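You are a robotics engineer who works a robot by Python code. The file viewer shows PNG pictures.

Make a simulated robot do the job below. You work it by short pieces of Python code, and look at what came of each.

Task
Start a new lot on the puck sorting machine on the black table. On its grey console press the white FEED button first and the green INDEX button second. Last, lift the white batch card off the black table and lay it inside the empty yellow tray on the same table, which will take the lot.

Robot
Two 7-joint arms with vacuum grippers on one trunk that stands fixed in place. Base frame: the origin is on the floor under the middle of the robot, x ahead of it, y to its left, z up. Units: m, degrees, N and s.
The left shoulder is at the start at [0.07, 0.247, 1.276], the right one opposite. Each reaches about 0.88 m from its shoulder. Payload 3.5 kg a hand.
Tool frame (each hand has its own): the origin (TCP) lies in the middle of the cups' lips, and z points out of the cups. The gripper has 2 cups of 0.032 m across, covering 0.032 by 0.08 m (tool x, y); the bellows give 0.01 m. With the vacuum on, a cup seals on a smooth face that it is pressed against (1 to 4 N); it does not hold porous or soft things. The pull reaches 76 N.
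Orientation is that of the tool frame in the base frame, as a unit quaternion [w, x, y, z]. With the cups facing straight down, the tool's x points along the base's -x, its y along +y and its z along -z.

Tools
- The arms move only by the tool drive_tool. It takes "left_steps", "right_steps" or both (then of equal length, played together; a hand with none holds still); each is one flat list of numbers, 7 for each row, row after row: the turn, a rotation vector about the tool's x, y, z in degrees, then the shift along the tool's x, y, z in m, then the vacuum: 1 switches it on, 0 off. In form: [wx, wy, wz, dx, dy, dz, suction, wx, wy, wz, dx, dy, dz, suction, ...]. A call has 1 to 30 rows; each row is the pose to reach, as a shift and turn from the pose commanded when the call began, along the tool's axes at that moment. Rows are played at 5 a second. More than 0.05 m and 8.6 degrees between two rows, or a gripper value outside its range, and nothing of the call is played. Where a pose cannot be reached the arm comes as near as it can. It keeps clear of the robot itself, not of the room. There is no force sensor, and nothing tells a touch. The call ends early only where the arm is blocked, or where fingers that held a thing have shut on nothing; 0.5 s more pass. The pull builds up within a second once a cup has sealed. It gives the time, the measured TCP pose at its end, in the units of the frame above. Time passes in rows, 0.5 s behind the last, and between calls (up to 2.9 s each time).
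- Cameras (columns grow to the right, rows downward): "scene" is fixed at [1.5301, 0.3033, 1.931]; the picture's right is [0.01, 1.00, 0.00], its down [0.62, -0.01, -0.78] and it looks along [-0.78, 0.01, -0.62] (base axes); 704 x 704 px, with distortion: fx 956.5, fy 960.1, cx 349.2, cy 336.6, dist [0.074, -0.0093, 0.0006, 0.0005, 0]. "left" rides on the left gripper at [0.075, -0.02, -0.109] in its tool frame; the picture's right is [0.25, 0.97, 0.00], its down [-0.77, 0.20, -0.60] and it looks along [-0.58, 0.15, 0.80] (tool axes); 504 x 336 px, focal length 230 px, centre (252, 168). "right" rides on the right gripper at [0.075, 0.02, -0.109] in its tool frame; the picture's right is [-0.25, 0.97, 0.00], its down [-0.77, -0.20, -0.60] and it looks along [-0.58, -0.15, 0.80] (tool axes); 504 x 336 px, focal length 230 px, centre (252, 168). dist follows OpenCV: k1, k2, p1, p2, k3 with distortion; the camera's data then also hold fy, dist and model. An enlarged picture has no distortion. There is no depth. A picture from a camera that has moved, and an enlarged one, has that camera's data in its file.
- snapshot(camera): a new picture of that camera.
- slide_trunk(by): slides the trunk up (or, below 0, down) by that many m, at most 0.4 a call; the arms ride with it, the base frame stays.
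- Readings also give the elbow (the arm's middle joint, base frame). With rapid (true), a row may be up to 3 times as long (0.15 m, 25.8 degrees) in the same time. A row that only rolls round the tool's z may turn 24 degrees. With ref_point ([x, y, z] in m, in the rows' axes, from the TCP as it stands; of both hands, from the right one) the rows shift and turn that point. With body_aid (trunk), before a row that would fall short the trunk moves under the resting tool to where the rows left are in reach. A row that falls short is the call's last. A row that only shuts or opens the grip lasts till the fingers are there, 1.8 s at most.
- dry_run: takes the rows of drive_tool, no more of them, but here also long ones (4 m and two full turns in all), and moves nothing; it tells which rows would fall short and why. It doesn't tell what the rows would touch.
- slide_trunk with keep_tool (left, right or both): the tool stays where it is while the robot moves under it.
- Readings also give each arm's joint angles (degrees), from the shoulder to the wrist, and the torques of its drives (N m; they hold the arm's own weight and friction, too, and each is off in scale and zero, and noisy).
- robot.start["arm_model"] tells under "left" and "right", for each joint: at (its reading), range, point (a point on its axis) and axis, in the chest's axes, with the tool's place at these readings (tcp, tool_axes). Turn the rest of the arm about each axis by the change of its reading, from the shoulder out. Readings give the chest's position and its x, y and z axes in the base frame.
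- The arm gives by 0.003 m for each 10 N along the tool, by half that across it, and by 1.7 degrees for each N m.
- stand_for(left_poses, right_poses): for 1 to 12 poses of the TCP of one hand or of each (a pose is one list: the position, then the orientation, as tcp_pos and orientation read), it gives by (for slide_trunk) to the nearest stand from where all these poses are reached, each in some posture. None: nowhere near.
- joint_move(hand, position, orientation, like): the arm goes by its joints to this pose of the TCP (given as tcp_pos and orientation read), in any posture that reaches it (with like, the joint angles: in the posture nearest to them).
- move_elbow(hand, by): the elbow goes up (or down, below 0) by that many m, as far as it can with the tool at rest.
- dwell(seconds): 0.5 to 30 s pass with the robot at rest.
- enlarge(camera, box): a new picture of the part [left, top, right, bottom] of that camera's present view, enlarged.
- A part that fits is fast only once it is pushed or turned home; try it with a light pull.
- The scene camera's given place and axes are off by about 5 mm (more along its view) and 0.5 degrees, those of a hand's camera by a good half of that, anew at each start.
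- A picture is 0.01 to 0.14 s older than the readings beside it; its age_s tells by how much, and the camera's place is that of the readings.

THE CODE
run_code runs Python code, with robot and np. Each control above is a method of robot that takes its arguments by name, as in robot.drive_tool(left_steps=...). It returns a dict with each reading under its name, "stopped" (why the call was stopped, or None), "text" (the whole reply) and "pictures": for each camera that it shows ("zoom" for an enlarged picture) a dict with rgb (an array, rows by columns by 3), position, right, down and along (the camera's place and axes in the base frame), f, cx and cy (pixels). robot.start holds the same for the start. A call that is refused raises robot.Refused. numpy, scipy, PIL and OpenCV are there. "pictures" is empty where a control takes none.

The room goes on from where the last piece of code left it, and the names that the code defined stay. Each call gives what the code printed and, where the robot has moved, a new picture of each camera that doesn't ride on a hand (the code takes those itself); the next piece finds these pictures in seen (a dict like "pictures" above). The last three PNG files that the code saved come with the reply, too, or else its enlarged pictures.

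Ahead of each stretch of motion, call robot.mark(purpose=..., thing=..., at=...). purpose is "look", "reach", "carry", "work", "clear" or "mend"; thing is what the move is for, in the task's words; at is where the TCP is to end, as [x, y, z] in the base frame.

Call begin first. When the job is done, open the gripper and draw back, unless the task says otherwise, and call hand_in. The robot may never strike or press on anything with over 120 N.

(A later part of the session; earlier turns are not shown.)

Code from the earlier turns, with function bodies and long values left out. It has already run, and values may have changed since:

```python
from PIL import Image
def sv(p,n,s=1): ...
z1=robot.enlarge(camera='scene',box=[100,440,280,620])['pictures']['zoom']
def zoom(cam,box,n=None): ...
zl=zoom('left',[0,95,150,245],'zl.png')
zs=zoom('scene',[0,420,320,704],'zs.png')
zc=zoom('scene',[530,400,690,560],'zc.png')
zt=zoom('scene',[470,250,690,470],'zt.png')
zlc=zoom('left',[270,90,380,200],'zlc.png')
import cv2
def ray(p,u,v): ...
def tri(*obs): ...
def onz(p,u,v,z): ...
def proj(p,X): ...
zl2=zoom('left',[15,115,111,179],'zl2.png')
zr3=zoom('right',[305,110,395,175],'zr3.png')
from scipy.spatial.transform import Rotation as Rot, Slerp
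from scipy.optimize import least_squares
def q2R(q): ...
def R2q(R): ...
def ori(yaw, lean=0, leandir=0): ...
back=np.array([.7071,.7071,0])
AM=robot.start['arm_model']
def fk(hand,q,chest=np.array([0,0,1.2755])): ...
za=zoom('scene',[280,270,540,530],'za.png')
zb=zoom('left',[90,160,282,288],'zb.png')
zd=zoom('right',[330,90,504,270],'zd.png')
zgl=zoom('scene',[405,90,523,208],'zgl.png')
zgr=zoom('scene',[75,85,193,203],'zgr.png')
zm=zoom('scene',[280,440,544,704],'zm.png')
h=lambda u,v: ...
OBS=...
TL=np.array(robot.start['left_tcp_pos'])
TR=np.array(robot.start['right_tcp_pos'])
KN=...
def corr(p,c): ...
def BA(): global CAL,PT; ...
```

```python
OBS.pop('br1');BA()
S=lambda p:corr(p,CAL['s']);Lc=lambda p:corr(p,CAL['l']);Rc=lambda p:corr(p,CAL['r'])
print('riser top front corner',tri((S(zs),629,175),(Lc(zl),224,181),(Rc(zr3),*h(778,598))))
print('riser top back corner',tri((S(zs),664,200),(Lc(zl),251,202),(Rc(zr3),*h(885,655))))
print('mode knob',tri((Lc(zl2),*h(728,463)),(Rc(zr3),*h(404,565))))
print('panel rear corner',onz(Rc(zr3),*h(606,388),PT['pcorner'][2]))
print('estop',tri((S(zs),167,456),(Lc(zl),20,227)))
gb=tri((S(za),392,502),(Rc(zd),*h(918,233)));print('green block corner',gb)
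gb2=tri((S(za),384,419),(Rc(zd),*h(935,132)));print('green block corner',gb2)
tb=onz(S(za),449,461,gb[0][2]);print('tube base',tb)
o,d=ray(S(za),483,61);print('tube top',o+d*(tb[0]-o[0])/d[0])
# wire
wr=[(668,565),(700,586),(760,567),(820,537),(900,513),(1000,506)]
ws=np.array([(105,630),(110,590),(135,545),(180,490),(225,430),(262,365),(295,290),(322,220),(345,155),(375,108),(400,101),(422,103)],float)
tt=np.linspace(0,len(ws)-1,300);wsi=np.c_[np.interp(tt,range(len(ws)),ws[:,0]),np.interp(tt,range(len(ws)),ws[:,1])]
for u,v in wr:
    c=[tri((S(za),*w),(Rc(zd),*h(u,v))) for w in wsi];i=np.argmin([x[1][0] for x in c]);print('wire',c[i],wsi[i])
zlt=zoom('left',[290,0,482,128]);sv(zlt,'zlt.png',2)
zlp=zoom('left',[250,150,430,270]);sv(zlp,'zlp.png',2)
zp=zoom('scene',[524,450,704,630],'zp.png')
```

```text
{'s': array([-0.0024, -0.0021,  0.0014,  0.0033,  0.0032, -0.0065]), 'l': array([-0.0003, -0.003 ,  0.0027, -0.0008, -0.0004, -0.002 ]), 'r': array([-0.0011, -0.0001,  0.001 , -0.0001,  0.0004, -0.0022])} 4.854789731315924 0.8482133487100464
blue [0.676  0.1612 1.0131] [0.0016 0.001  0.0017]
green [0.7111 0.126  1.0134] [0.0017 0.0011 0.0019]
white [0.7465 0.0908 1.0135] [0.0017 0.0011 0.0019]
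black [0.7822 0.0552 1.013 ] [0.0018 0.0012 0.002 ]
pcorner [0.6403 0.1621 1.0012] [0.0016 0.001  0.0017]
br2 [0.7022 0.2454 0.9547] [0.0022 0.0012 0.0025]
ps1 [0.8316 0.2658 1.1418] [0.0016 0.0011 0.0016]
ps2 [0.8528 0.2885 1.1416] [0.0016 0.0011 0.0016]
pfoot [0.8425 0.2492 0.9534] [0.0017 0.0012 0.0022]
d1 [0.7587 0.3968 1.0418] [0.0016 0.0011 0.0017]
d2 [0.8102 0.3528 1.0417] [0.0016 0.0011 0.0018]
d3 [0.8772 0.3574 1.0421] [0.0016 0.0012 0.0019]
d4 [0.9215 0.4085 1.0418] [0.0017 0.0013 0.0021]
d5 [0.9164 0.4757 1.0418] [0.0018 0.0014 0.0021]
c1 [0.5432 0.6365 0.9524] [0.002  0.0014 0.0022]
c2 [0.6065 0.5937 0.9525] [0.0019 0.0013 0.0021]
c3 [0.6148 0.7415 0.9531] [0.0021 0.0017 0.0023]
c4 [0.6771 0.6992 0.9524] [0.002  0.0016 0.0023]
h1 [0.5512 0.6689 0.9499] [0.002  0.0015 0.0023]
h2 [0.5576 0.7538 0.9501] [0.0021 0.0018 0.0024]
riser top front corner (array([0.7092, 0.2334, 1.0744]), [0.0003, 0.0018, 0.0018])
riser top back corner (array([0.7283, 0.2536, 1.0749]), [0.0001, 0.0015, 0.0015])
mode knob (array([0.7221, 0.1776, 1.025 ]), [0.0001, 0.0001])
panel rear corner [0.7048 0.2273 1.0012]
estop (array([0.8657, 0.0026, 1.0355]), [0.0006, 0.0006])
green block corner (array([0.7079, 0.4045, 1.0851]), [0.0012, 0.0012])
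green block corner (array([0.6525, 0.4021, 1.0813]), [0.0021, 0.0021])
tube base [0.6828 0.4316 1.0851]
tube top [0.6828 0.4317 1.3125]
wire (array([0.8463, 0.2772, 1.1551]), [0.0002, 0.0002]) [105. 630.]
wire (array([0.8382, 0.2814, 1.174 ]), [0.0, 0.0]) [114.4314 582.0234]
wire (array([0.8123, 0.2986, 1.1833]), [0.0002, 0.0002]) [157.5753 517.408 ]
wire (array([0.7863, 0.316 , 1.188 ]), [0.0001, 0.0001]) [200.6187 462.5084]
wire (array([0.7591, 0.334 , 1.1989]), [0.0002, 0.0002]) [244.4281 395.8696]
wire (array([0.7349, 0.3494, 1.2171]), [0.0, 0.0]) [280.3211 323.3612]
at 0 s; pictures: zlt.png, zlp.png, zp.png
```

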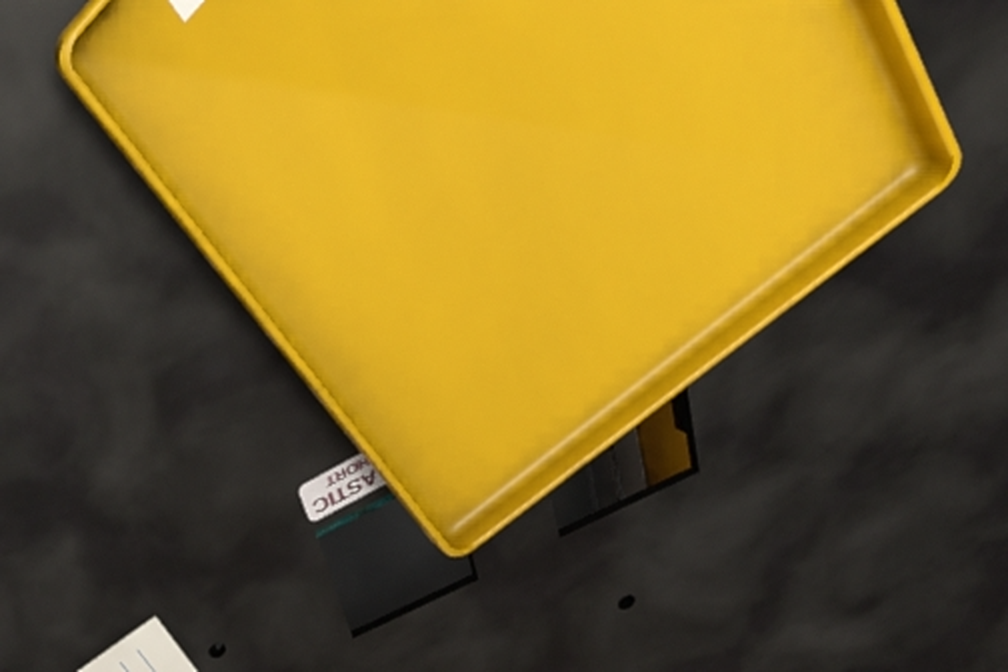

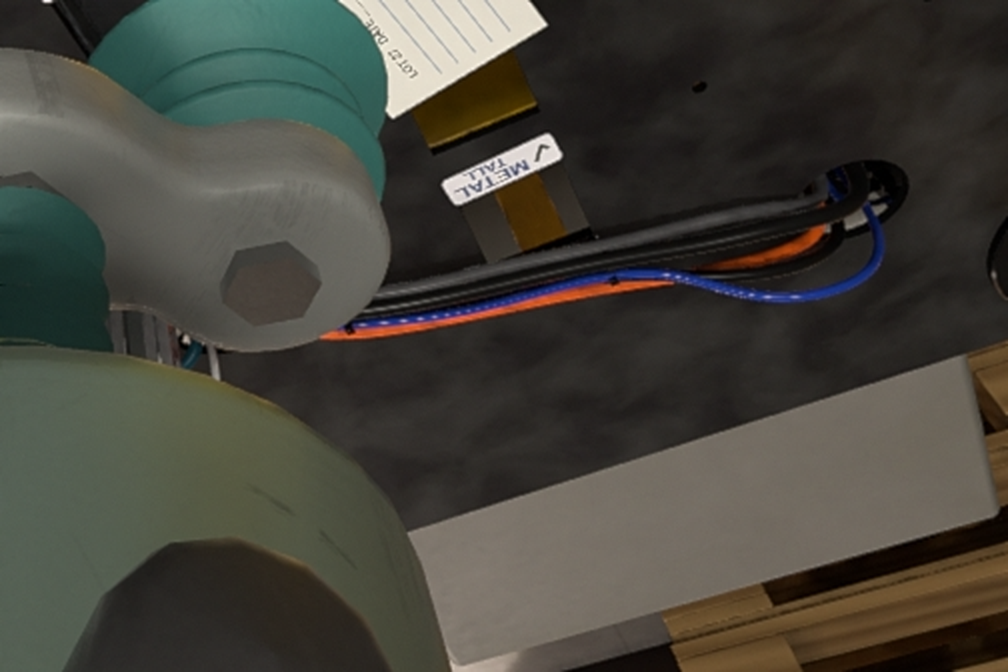

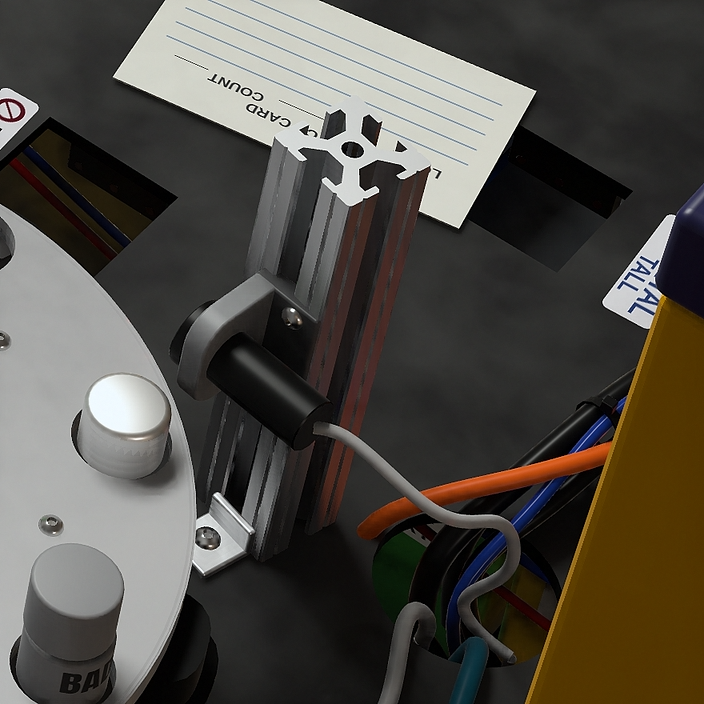

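```python
print('post base',onz(S(zp),290,540,0.95))
for n,a,b in [('t1',(48,337),(66,58)),('t2',(520,490),(457,551)),('t3',(611,278),(955,162)),('label',(114,333),(185,22))]:
    print(n,tri((S(zt),*a),(Lc(zlt),*h(*b))))
TC=np.array([onz(S(zt),*a,0.97) for a in [(48,337),(520,490),(611,278),(168,152)]]);print(TC,TC.mean(0))
CC=np.mean([PT[k] for k in ('c1','c2','c3','c4')],0);print(CC)
az=lambda v:np.degrees(np.arctan2(v[1],v[0]))
print(az(PT['c3']-PT['c1']),az(TC[1]-TC[0]),np.linalg.norm(TC[1]-TC[0]),np.linalg.norm(TC[2]-TC[1]))
W=PT['white'].copy();G=PT['green'].copy()
# max shoulder-wrist distance
m=AM['left'];rng=np.array(m['range'])
for q4 in (2,10,20,30,40,50):
    out=[]
    for q5 in (-80,-40,0,40,80):
        q=np.array(m['at']);q[3]=q4;q[4]=q5
        _,_,pts=fk('left',q);out.append(np.linalg.norm(pts[5]-pts[1]))
    print(q4,np.array(out))
def ik(hand,pos,R,q0,chest=np.array([0,0,1.2755]),w=1e-5,mg=1):
    rg=np.array(AM[hand]['range']);q0=np.clip(q0,rg[:,0]+mg+.01,rg[:,1]-mg-.01)
    def f(q):
        p,Rm,_=fk(hand,q,chest)
        return np.r_[p-pos,0.2*(Rot.from_matrix(Rm)*R.inv()).as_rotvec(),w*(q-q0)]
    s=least_squares(f,q0,bounds=(rg[:,0]+mg,rg[:,1]-mg))
    return s.x,np.linalg.norm(s.fun[:6])
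for dz in (0,-0.05,-0.1,-0.15):
  for lean in (0,4,6,8,10,12):
    R=ori(-45,lean,-13);pos=W-0.024*R.apply([0,1,0])+[0,0,-0.012]
    ch=np.array([0,0,1.2755+dz]);q,e=ik('left',pos,R,np.array(m['at']),ch)
    print(dz,lean,q.round(0),round(e,4),fk('left',q,ch)[2][3])
```

```text
post base [0.8028 0.6159 0.95  ]
t1 (array([0.3755, 0.5263, 0.9666]), [0.0002, 0.0002])
t2 (array([0.4849, 0.7326, 0.9634]), [0.0001, 0.0001])
t3 (array([0.3297, 0.8145, 0.9639]), [0.0008, 0.0008])
label (array([0.3577, 0.5616, 0.9539]), [0.0005, 0.0005])
[[0.3797 0.5253 0.97  ]
 [0.4922 0.7296 0.97  ]
 [0.3365 0.8122 0.97  ]
 [0.2277 0.6065 0.97  ]] [0.359  0.6684 0.97  ]
[0.6104 0.6677 0.9526]
55.699344395465474 61.16256491651586 0.2332649334645407 0.1762645119773539
2 [0.6325 0.6757 0.692  0.6757 0.6325]
10 [0.6345 0.6775 0.6938 0.6775 0.6346]
20 [0.6329 0.6753 0.6913 0.6753 0.6329]
30 [0.6267 0.6679 0.6836 0.6679 0.6267]
40 [0.6158 0.6556 0.6706 0.6556 0.6158]
50 [0.6004 0.6383 0.6526 0.6383 0.6004]
0 0 [ 94. -14.  -5.  22. -18. -71. -15.] 0.0 [0.4188 0.1644 1.2672]
0 4 [ 98. -15. -12.  31. -29. -60.  -5.] 0.0 [0.4173 0.16   1.294 ]
0 6 [100. -16. -16.  35. -33. -54.  -2.] 0.0 [0.4152 0.1545 1.3037]
0 8 [101. -18. -20.  38. -36. -49.   0.] 0.0 [0.4124 0.1472 1.312 ]
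0 10 [102. -19. -23.  41. -37. -44.   2.] 0.0 [0.4091 0.1389 1.3193]
0 12 [103. -21. -26.  45. -38. -39.   2.] 0.0 [0.4053 0.1303 1.3256]
-0.05 0 [100. -13.  -4.  26. -22. -73. -11.] 0.0 [0.4179 0.1657 1.2549]
-0.05 4 [104. -15. -11.  34. -32. -62.  -3.] 0.0 [0.4139 0.1607 1.2784]
-0.05 6 [105. -16. -15.  37. -35. -57.  -1.] 0.0 [0.411  0.1551 1.2874]
-0.05 8 [107. -18. -18.  40. -38. -52.   1.] 0.0 [0.4075 0.1481 1.2951]
-0.05 10 [108. -19. -21.  44. -40. -47.   3.] 0.0 [0.4035 0.1399 1.302 ]
-0.05 12 [109. -21. -24.  47. -41. -42.   3.] 0.0 [0.3992 0.1312 1.3079]
-0.1 0 [105. -13.  -2.  26. -22. -77. -11.] 0.0 [0.4148 0.1675 1.233 ]
-0.1 4 [108. -14.  -8.  34. -32. -67.  -4.] 0.0 [0.4093 0.164  1.2563]
-0.1 6 [110. -15. -11.  38. -35. -62.  -1.] 0.0 [0.4059 0.1594 1.2653]
-0.1 8 [111. -16. -15.  41. -39. -56.   1.] 0.0 [0.402  0.1531 1.273 ]
-0.1 10 [113. -18. -18.  44. -41. -51.   3.] 0.0 [0.3977 0.1454 1.2797]
-0.1 12 [114. -20. -21.  47. -42. -46.   4.] 0.0 [0.393  0.137  1.2856]
-0.15 0 [108. -12.   1.  24. -19. -83. -14.] 0.0 [0.4113 0.1685 1.2021]
-0.15 4 [112. -13.  -4.  33. -29. -73.  -6.] 0.0 [0.4045 0.1687 1.228 ]
-0.15 6 [114. -14.  -7.  36. -34. -68.  -2.] 0.0 [0.4007 0.1657 1.2375]
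-0.15 8 [115. -15. -10.  39. -37. -63.   0.] 0.0 [0.3967 0.1609 1.2457]
-0.15 10 [117. -16. -14.  42. -40. -58.   2.] 0.0 [0.3922 0.1546 1.2528]
-0.15 12 [118. -18. -17.  45. -42. -53.   4.] 0.0 [0.3874 0.1469 1.259 ]
at 0 s; pictures: none, as the robot has not moved
```

```python
print('speed knob base',onz(Lc(zl2),*h(445,605),1.005),'mode',onz(Lc(zl2),*h(742,398),1.005))
CMD={hd:(np.array(robot.start[hd+'_tcp_pos']),q2R(robot.start[hd+'_orientation'])) for hd in ('left','right')}
def rows(hand,poses,suc=0):
    p0,R0_=CMD[hand];out=[]
    for i,(p,R) in enumerate(poses):
        s=suc[i] if hasattr(suc,'__len__') else suc
        out+=list((R0_.inv()*R).as_rotvec(degrees=True))+list(R0_.inv().apply(np.array(p)-p0))+[s]
    return [float(x) for x in out]
def bez(cps,Ra,Rb,n,ease=True):
    cps=np.array(cps,float);out=[]
    def B(t):
        c=cps.copy()
        while len(c)>1:c=c[:-1]*(1-t)+c[1:]*t
        return c[0]
    ts=np.linspace(0,1,200);pp=np.array([B(t) for t in ts]);s=np.r_[0,np.cumsum(np.linalg.norm(np.diff(pp,axis=0),axis=1))];s/=max(s[-1],1e-9)
    sl=Slerp([0,1],Rot.concatenate([Ra,Rb]))
    for i in range(1,n+1):
        u=i/n
        if ease:u=0.35*u+0.65*(3*u*u-2*u**3)
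        u=min(u,1);out.append((B(np.interp(u,s,ts)),sl(u)))
    return out
def btn(B,R,dz): return B-0.024*R.apply([0,1,0])+np.array([0,0,dz])
RP=np.array([0.44,-0.16,1.323])
for lean in (0,3,5,8):
    R=ori(-45,lean,-13)
    lp=bez([CMD['left'][0],[0.52,0.27,1.27],btn(W,R,0.13)+[-.04,0,0],btn(W,R,0.045)],CMD['left'][1],R,18)+[(btn(W,R,0.015),R),(btn(W,R,-0.014),R)]
    rp=bez([CMD['right'][0],RP],CMD['right'][1],CMD['right'][1],9);rp+=[rp[-1]]*(len(lp)-9)
    r=robot.dry_run(left_steps=rows('left',lp),right_steps=rows('right',rp))
    print(lean,r['text'])
```

```text
speed knob base [0.7951 0.0987 1.005 ] mode [0.7221 0.1695 1.005 ]
0 every row is in reach
3 every row is in reach
5 every row is in reach
8 every row is in reach
at 0 s; pictures: scene
```

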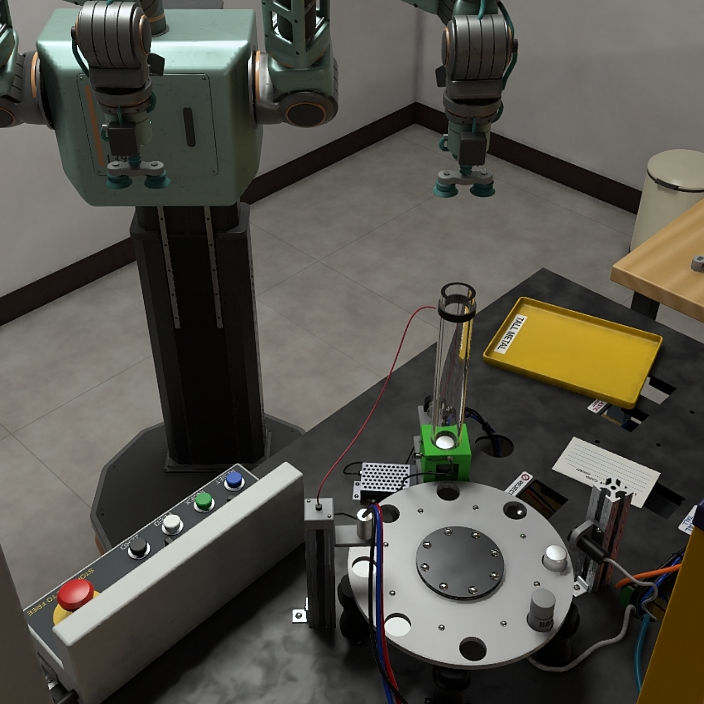

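```python
def go(left=None,right=None,ls=0,rs=0,**kw):
    global last
    a={}
    if left:a['left_steps']=rows('left',left,ls)
    if right:a['right_steps']=rows('right',right,rs)
    last=robot.drive_tool(**a,**kw)
    print(last['text'])
    for hd,ps in (('left',left),('right',right)):
        if ps:
            if last['stopped'] is None: CMD[hd]=(np.array(ps[-1][0]),ps[-1][1])
            else: CMD[hd]=(np.array(last[hd+'_tcp_pos']),q2R(last[hd+'_orientation']))
            print(hd,'err',np.array(last[hd+'_tcp_pos'])-ps[-1][0],(q2R(last[hd+'_orientation'])*ps[-1][1].inv()).as_rotvec(degrees=True))
    return last
RB=ori(-45,3,-13)
tgt=btn(W,RB,0.028)
lp=bez([CMD['left'][0],[0.50,0.27,1.28],btn(W,RB,0.13)+[-.04,0,0],tgt],CMD['left'][1],RB,18)
rp=bez([CMD['right'][0],RP],CMD['right'][1],CMD['right'][1],9);rp+=[rp[-1]]*(len(lp)-9)
print(np.linalg.norm(np.diff([p for p,_ in lp],axis=0),axis=1).max())
robot.mark(purpose='reach',thing='white FEED button',at=[float(x) for x in tgt])
go(lp,rp)
L1=zoom('left',[192,70,372,190]);sv(L1,'a.png',2)
S1=zoom('scene',[100,440,240,580],'b.png')
R1=zoom('right',[320,100,470,200]);sv(R1,'c.png',2)
print(proj(Lc(L1),W)*2,proj(Lc(L1),G)*2,proj(Rc(R1),W)*2)
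```

```text
0.04199918729513475
time_s: 4.1
left_tcp_pos: [0.7293, 0.0729, 1.0382]
left_orientation: [0.023, 0.382, 0.924, 0.003]
left_joint angles: [101.8, -14.6, -9.0, 31.5, -28.4, -64.7, -5.9]
left_joint torques: [19.23, 1.23, 0.6, -5.43, -0.05, 0.19, -0.09]
left_elbow: [0.4169, 0.1627, 1.3186]
right_tcp_pos: [0.4402, -0.1609, 1.3215]
right_orientation: [0.0, -0.001, 1.0, 0.0]
right_joint angles: [155.4, 21.5, 55.4, 105.6, 70.1, -55.6, -15.0]
right_joint torques: [12.53, -1.12, 4.6, -6.12, -0.06, 0.13, -0.32]
right_elbow: [0.2311, -0.3558, 1.5776]
left joints allow a turn about the tool's z of: [180.0, -240.0]
right joints allow a turn about the tool's z of: [190.0, -170.0]
trunk travel left (down, up): [-0.771, 0.069]
chest position: [0.0007, -0.0006, 1.276]
chest axes: [[1.0, 0.0, -0.0005], [0.0, 1.0, 0.0], [0.0005, 0.0, 1.0]]
left err [-0.0002 -0.0009 -0.0026] [-0.0181  0.3571  0.0751]
right err [ 0.0002 -0.0009 -0.0015] [0. 0. 0.]
[533.913  415.8228] [706.4615   9.9976] [493.8227 442.5127]
at 4 s; pictures: scene, a.png, b.png, c.png
```

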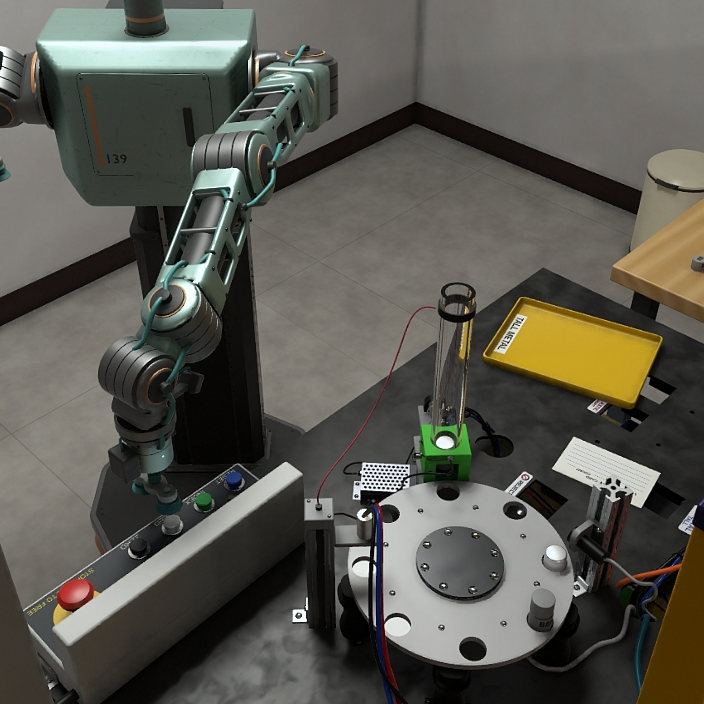

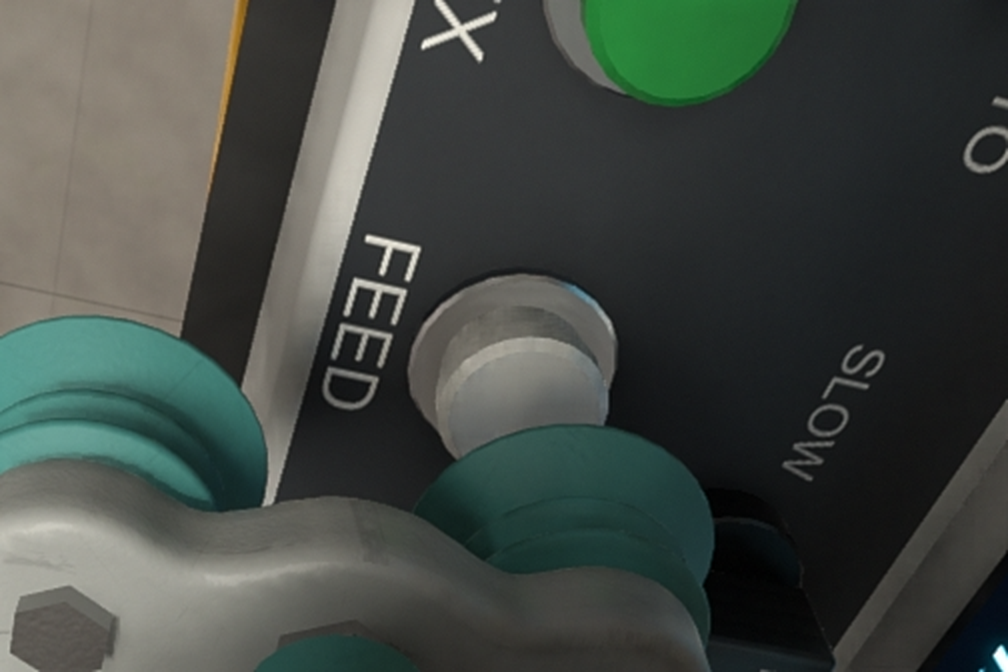

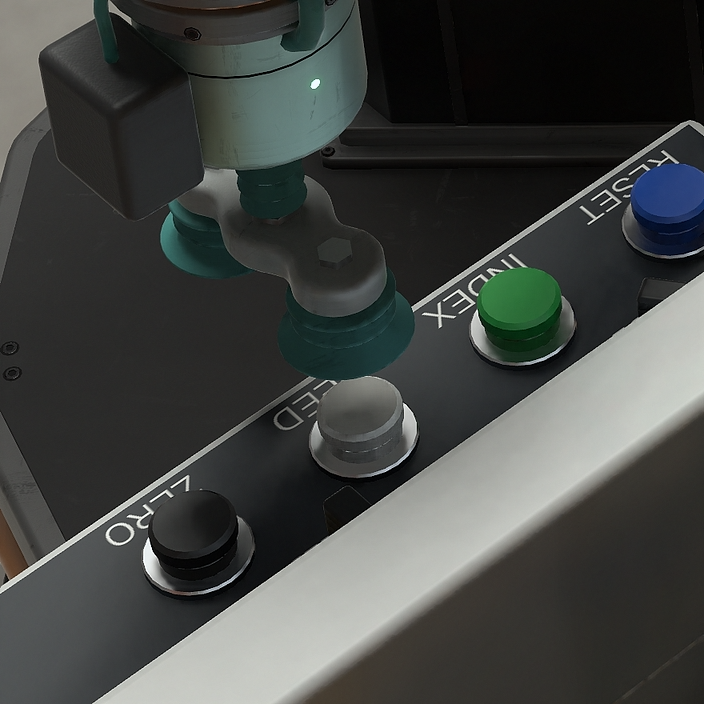

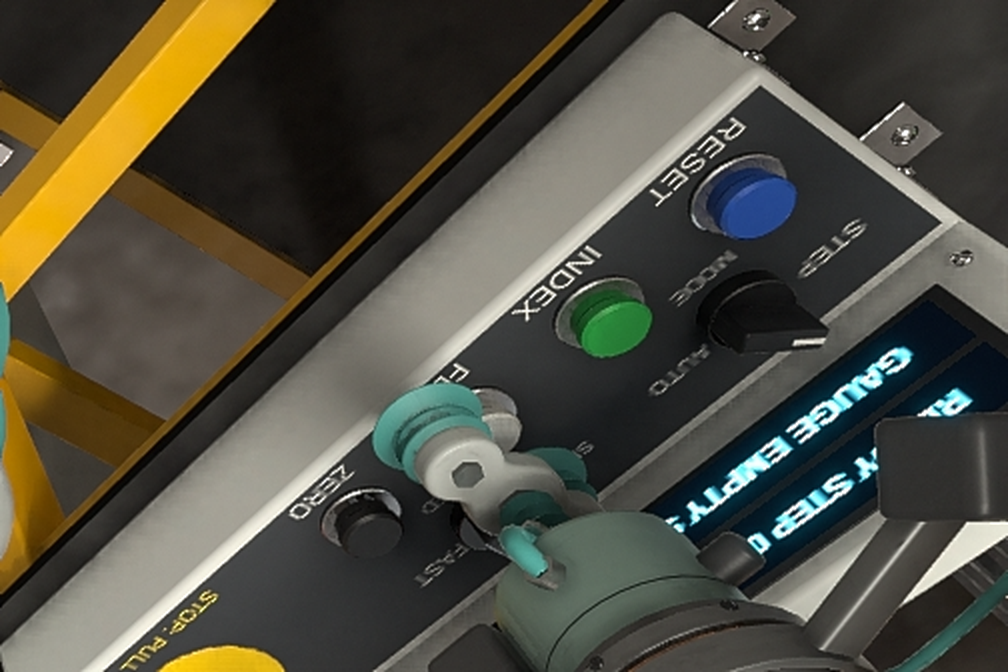

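```python
Wn=tri((S(S1),360,406),(Lc(L1),*h(522,409)));print(Wn,W)
cup=np.array(last['left_tcp_pos'])+0.024*q2R(last['left_orientation']).apply([0,1,0]);print(cup,proj(S(S1),cup),proj(Lc(L1),cup)*2)
print('cup tri',tri((S(S1),346,329),(Lc(L1),*h(561,540))))
print('G',tri((S(S1),519,297),(Rc(R1),*h(616,327))))
Lf=robot.snapshot(camera='left')['pictures']['left'];sv(Lf,'a.png',2)
M0=zoom('scene',[340,400,610,670],'b.png')
def disp(n):
    p=zoom('left',[330,0,504,336]);Image.fromarray(p['rgb']).rotate(90,expand=True).resize((1008,1512),Image.LANCZOS).crop((0,300,1008,1200)).save(n);return p
try: D0=disp('c.png')
except Exception as e: print(e)
```

```text
(array([0.7455, 0.0901, 1.0122]), [0.0004, 0.0004]) [0.7465 0.0908 1.0135]
[0.7462 0.0899 1.0388] [344.7166 335.5673] [556.5002 548.4735]
cup tri (array([0.7448, 0.0905, 1.0395]), [0.0004, 0.0004])
G (array([0.7093, 0.1252, 1.011 ]), [0.0002, 0.0002])
at 4 s; pictures: a.png, b.png, c.png
```

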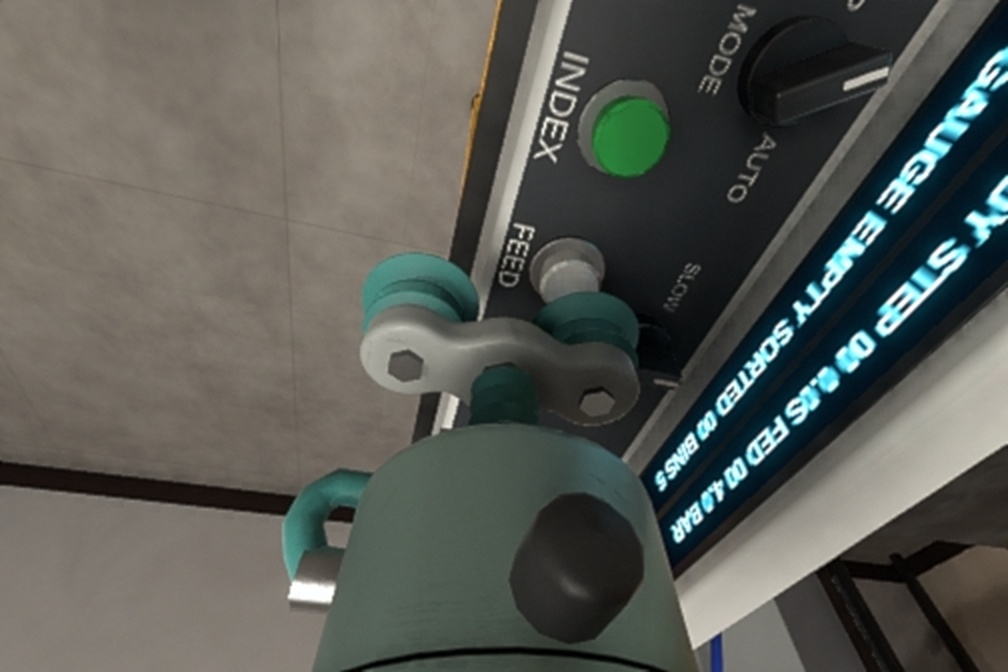

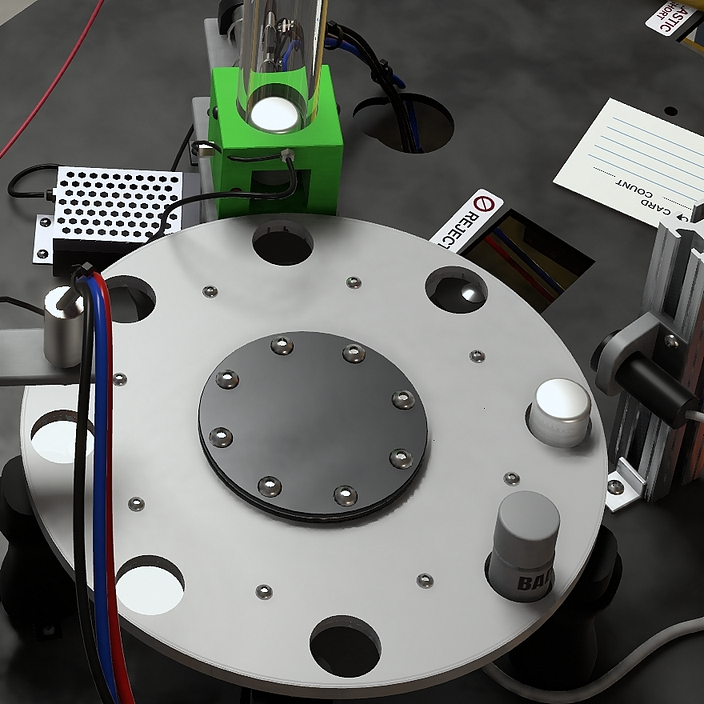

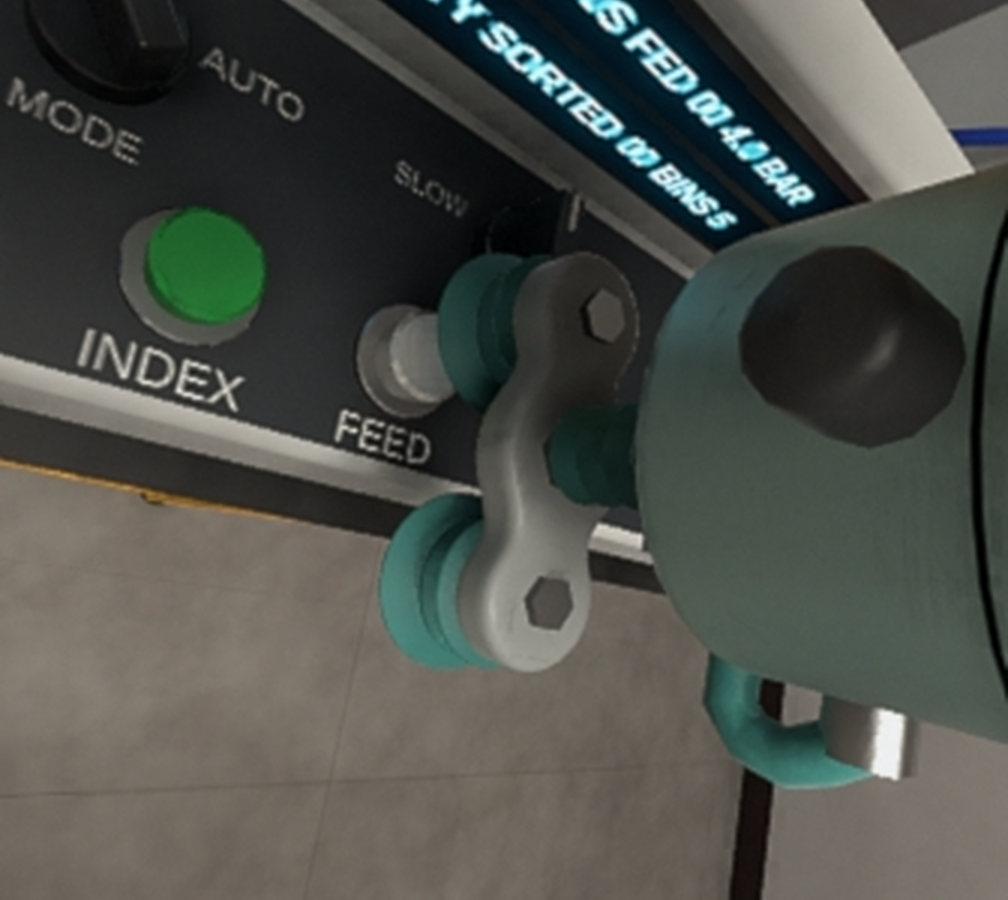

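```python
robot.mark(purpose='work',thing='white FEED button',at=[float(x) for x in btn(W,RB,-0.009)])
go([(btn(W,RB,d),RB) for d in (0.018,0.008,0.001,-0.003,-0.006,-0.009)])
def disp(n,box=[310,20,504,290]):
    # rectify the display onto its own plane
    p=Lc(zoom('left',box));row=np.array([.7071,-.7071,0]);o=np.array([0.7048,0.2273,1.075])+0.002*back
    src=np.float32([proj(p,o+row*a+np.array([0,0,-b])) for a,b in ((0.03,0),(0.26,0),(0.26,0.07),(0.03,0.07))])
    dst=np.float32([(a*4000,b*4000) for a,b in ((0.03,0),(0.26,0),(0.26,0.07),(0.03,0.07))])
    im=cv2.warpPerspective(p['rgb'],cv2.getPerspectiveTransform(src,dst),(1040,280),flags=cv2.INTER_CUBIC);Image.fromarray(im).save(n)
disp('a.png')
S2=zoom('scene',[100,440,240,580],'b.png')
M1=zoom('scene',[340,400,610,670],'c.png')
```

```text
time_s: 5.6
left_tcp_pos: [0.7296, 0.0721, 1.0033]
left_orientation: [0.023, 0.381, 0.924, 0.004]
left_joint angles: [97.1, -14.6, -9.8, 28.5, -26.1, -63.3, -7.3]
left_joint torques: [19.3, 0.67, 0.49, -5.72, 0.06, 0.17, -0.19]
left_elbow: [0.4164, 0.1635, 1.2898]
right_tcp_pos: [0.4399, -0.1609, 1.3215]
right_orientation: [0.0, -0.001, 1.0, 0.0]
right_joint angles: [155.4, 21.4, 55.4, 105.6, 70.1, -55.6, -15.0]
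right_joint torques: [12.18, -0.68, 4.95, -6.16, 0.0, 0.14, -0.31]
right_elbow: [0.2278, -0.3513, 1.5796]
left joints allow a turn about the tool's z of: [170.0, -230.0]
trunk travel left (down, up): [-0.771, 0.069]
chest position: [0.0004, -0.0006, 1.276]
chest axes: [[1.0, 0.0, -0.0002], [0.0, 1.0, 0.0], [0.0002, 0.0, 1.0]]
left err [ 0.0001 -0.0017 -0.0005] [0.0848 0.3129 0.1839]
at 6 s; pictures: scene, a.png, b.png, c.png
```

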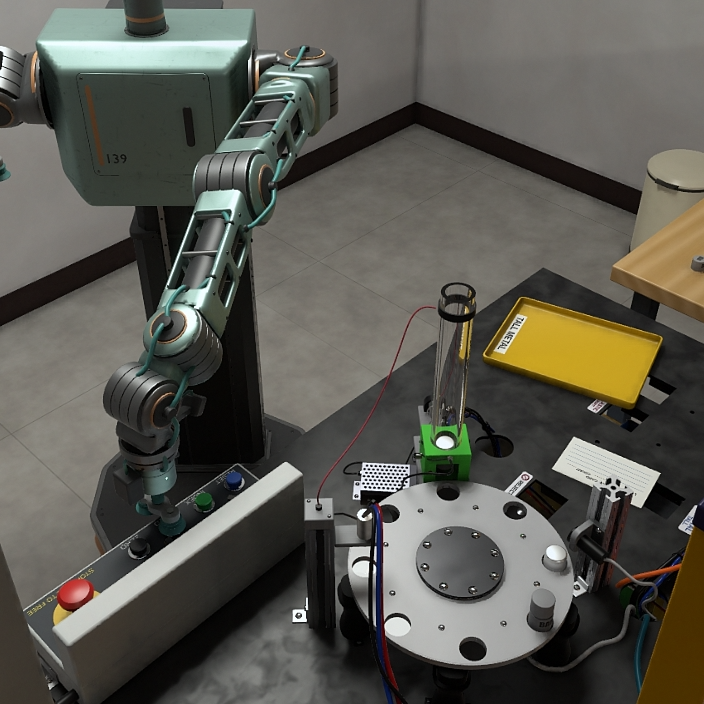

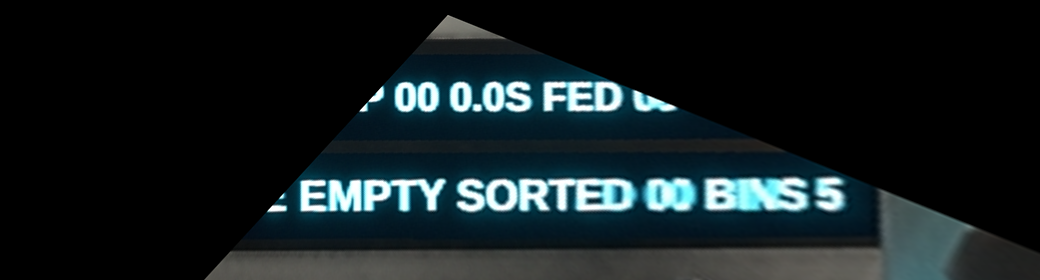

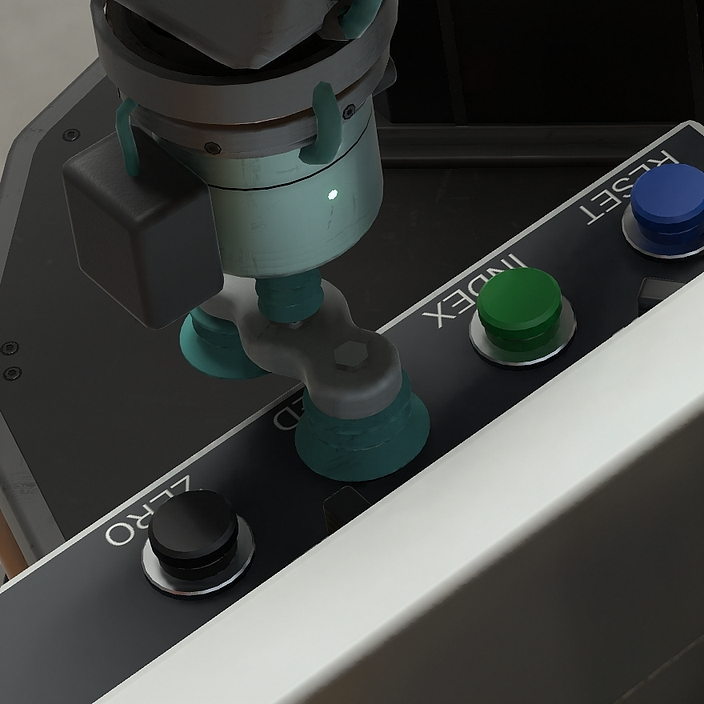

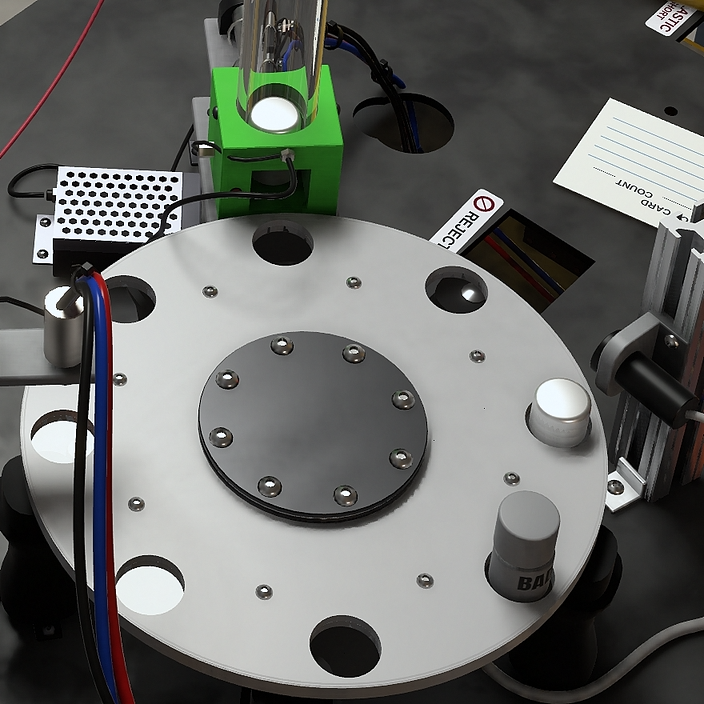

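```python
Lf=robot.snapshot(camera='left');print(Lf['text']);sv(Lf['pictures']['left'],'a.png',2)
R2=zoom('right',[320,100,470,200]);sv(R2,'b.png',2)
M1=zoom('scene',[390,390,510,510],'c.png')
```

```text
taken
at 6 s; pictures: a.png, b.png, c.png
```

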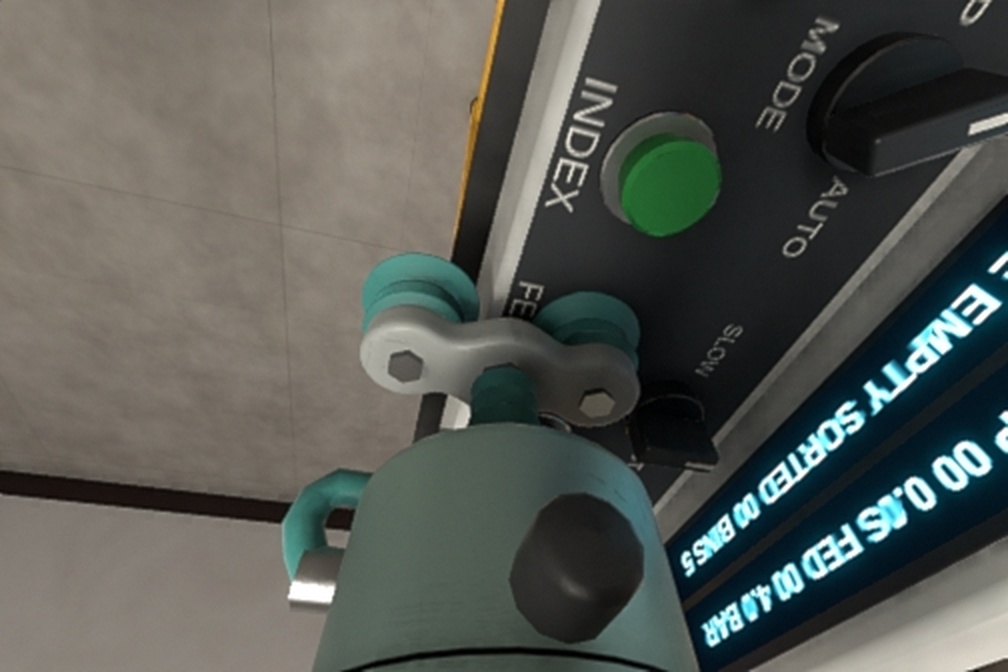

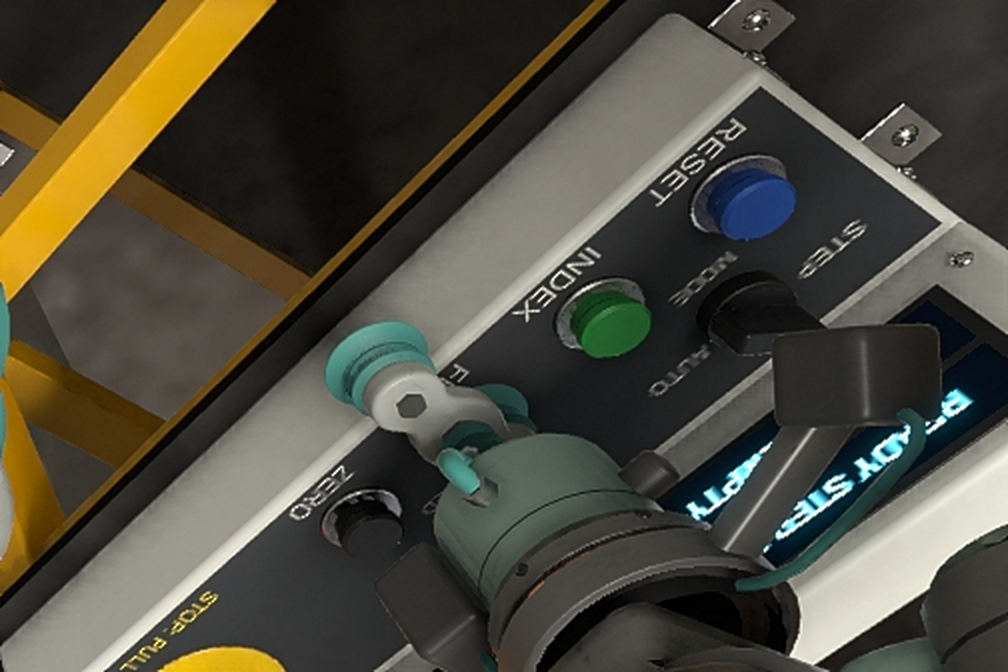

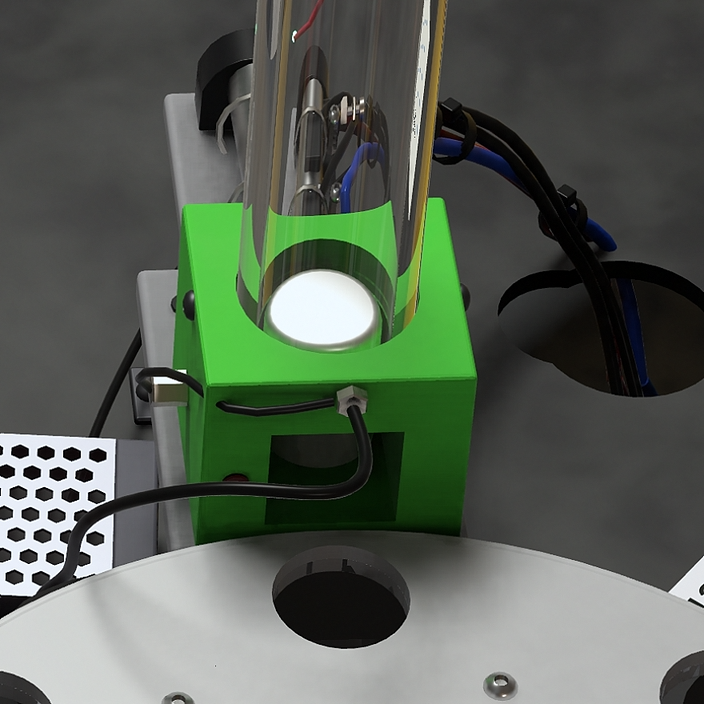

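```python
robot.mark(purpose='work',thing='white FEED button',at=[float(x) for x in btn(W,RB,-0.015)])
go([(btn(W,RB,d),RB) for d in (-0.012,-0.015)])
disp('a.png',[310,100,504,336])
S2=zoom('scene',[100,440,240,580],'b.png')
M1=zoom('scene',[340,400,610,670],'c.png')
```

```text
time_s: 6.5
left_tcp_pos: [0.7303, 0.0719, 0.9967]
left_orientation: [0.024, 0.381, 0.924, 0.006]
left_joint angles: [96.4, -14.6, -9.9, 28.0, -25.7, -63.1, -7.6]
left_joint torques: [17.85, 1.53, -0.12, -5.18, 0.36, -0.14, -0.12]
left_elbow: [0.4179, 0.1653, 1.2855]
right_tcp_pos: [0.4393, -0.1606, 1.3222]
right_orientation: [0.0, 0.0, 1.0, 0.0]
right_joint angles: [155.4, 21.4, 55.4, 105.6, 70.1, -55.6, -15.0]
right_joint torques: [12.37, -0.89, 4.55, -6.06, -0.11, 0.1, -0.33]
right_elbow: [0.2305, -0.3524, 1.5769]
left joints allow a turn about the tool's z of: [170.0, -230.0]
trunk travel left (down, up): [-0.771, 0.069]
chest position: [0.0008, -0.0019, 1.2749]
chest axes: [[1.0, -0.0002, 0.0003], [0.0002, 1.0, 0.0004], [-0.0003, -0.0004, 1.0]]
left err [ 0.0008 -0.0019 -0.0011] [0.2527 0.1193 0.1894]
at 6 s; pictures: scene, a.png, b.png, c.png
```

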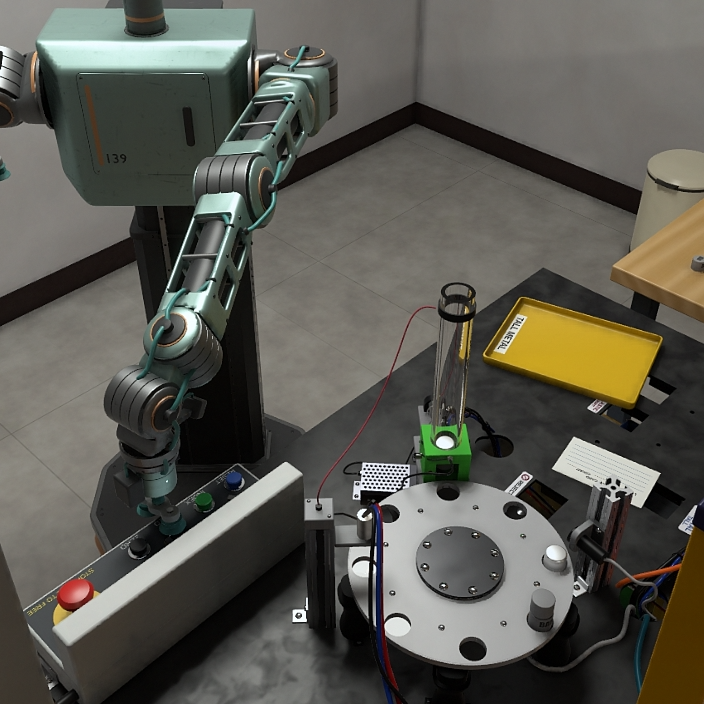

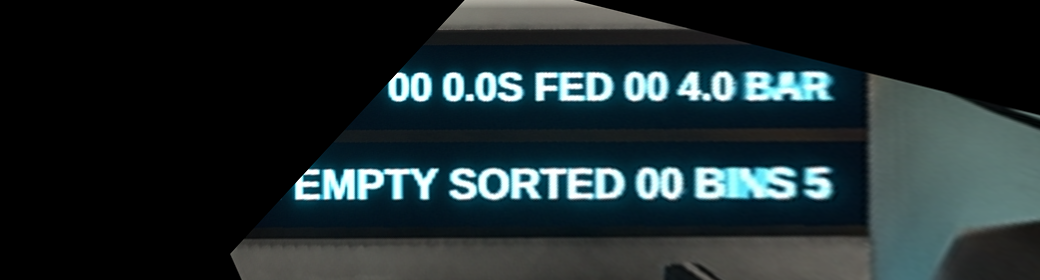

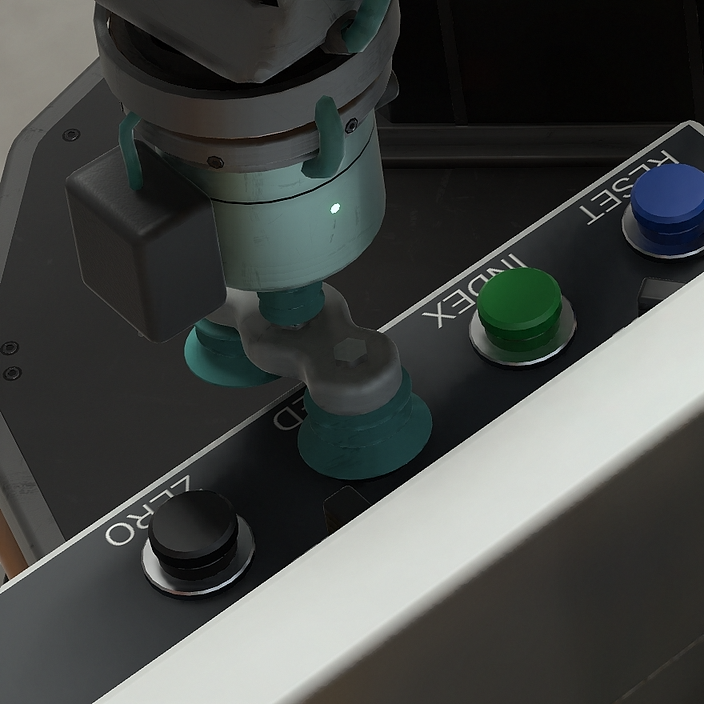

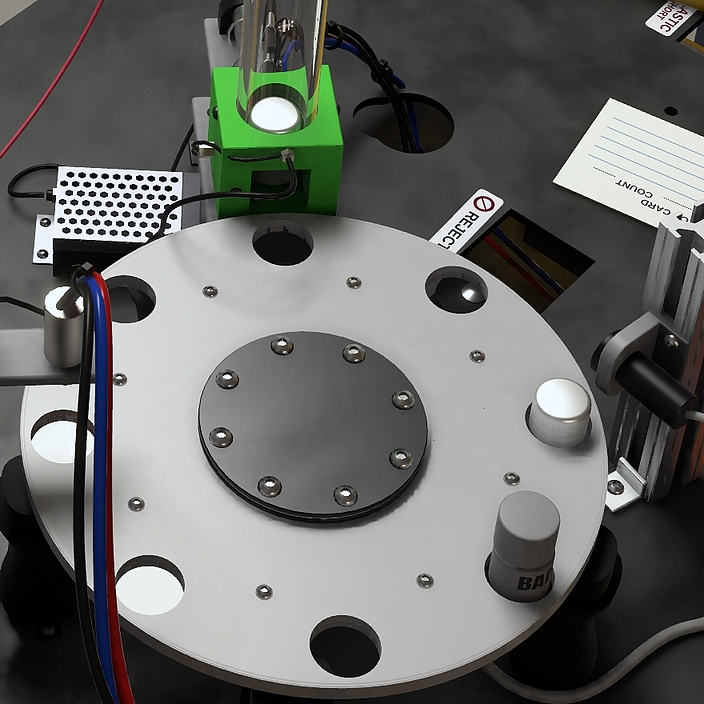

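```python
L3=zoom('left',[165,110,345,230]);sv(L3,'a.png',2)
R3=zoom('right',[355,135,425,185]);sv(R3,'b.png',2)
S3=zoom('scene',[125,485,195,555],'c.png')
for p,q in (([0.7293,0.0729,1.0382],[0.023,0.382,0.924,0.003]),([0.7296,0.0721,1.0033],[0.023,0.381,0.924,0.004]),(last['left_tcp_pos'],last['left_orientation'])):
    print([proj(S(S1),np.array(p)+s*0.024*q2R(q).apply([0,1,0])) for s in (1,-1)])
```

```text
[array([344.7166, 335.5673]), array([227.2481, 235.7876])]
[array([358.2999, 431.1364]), array([242.3583, 331.4325])]
[array([360.1892, 450.5945]), array([244.6483, 351.3339])]
at 6 s; pictures: a.png, b.png, c.png
```

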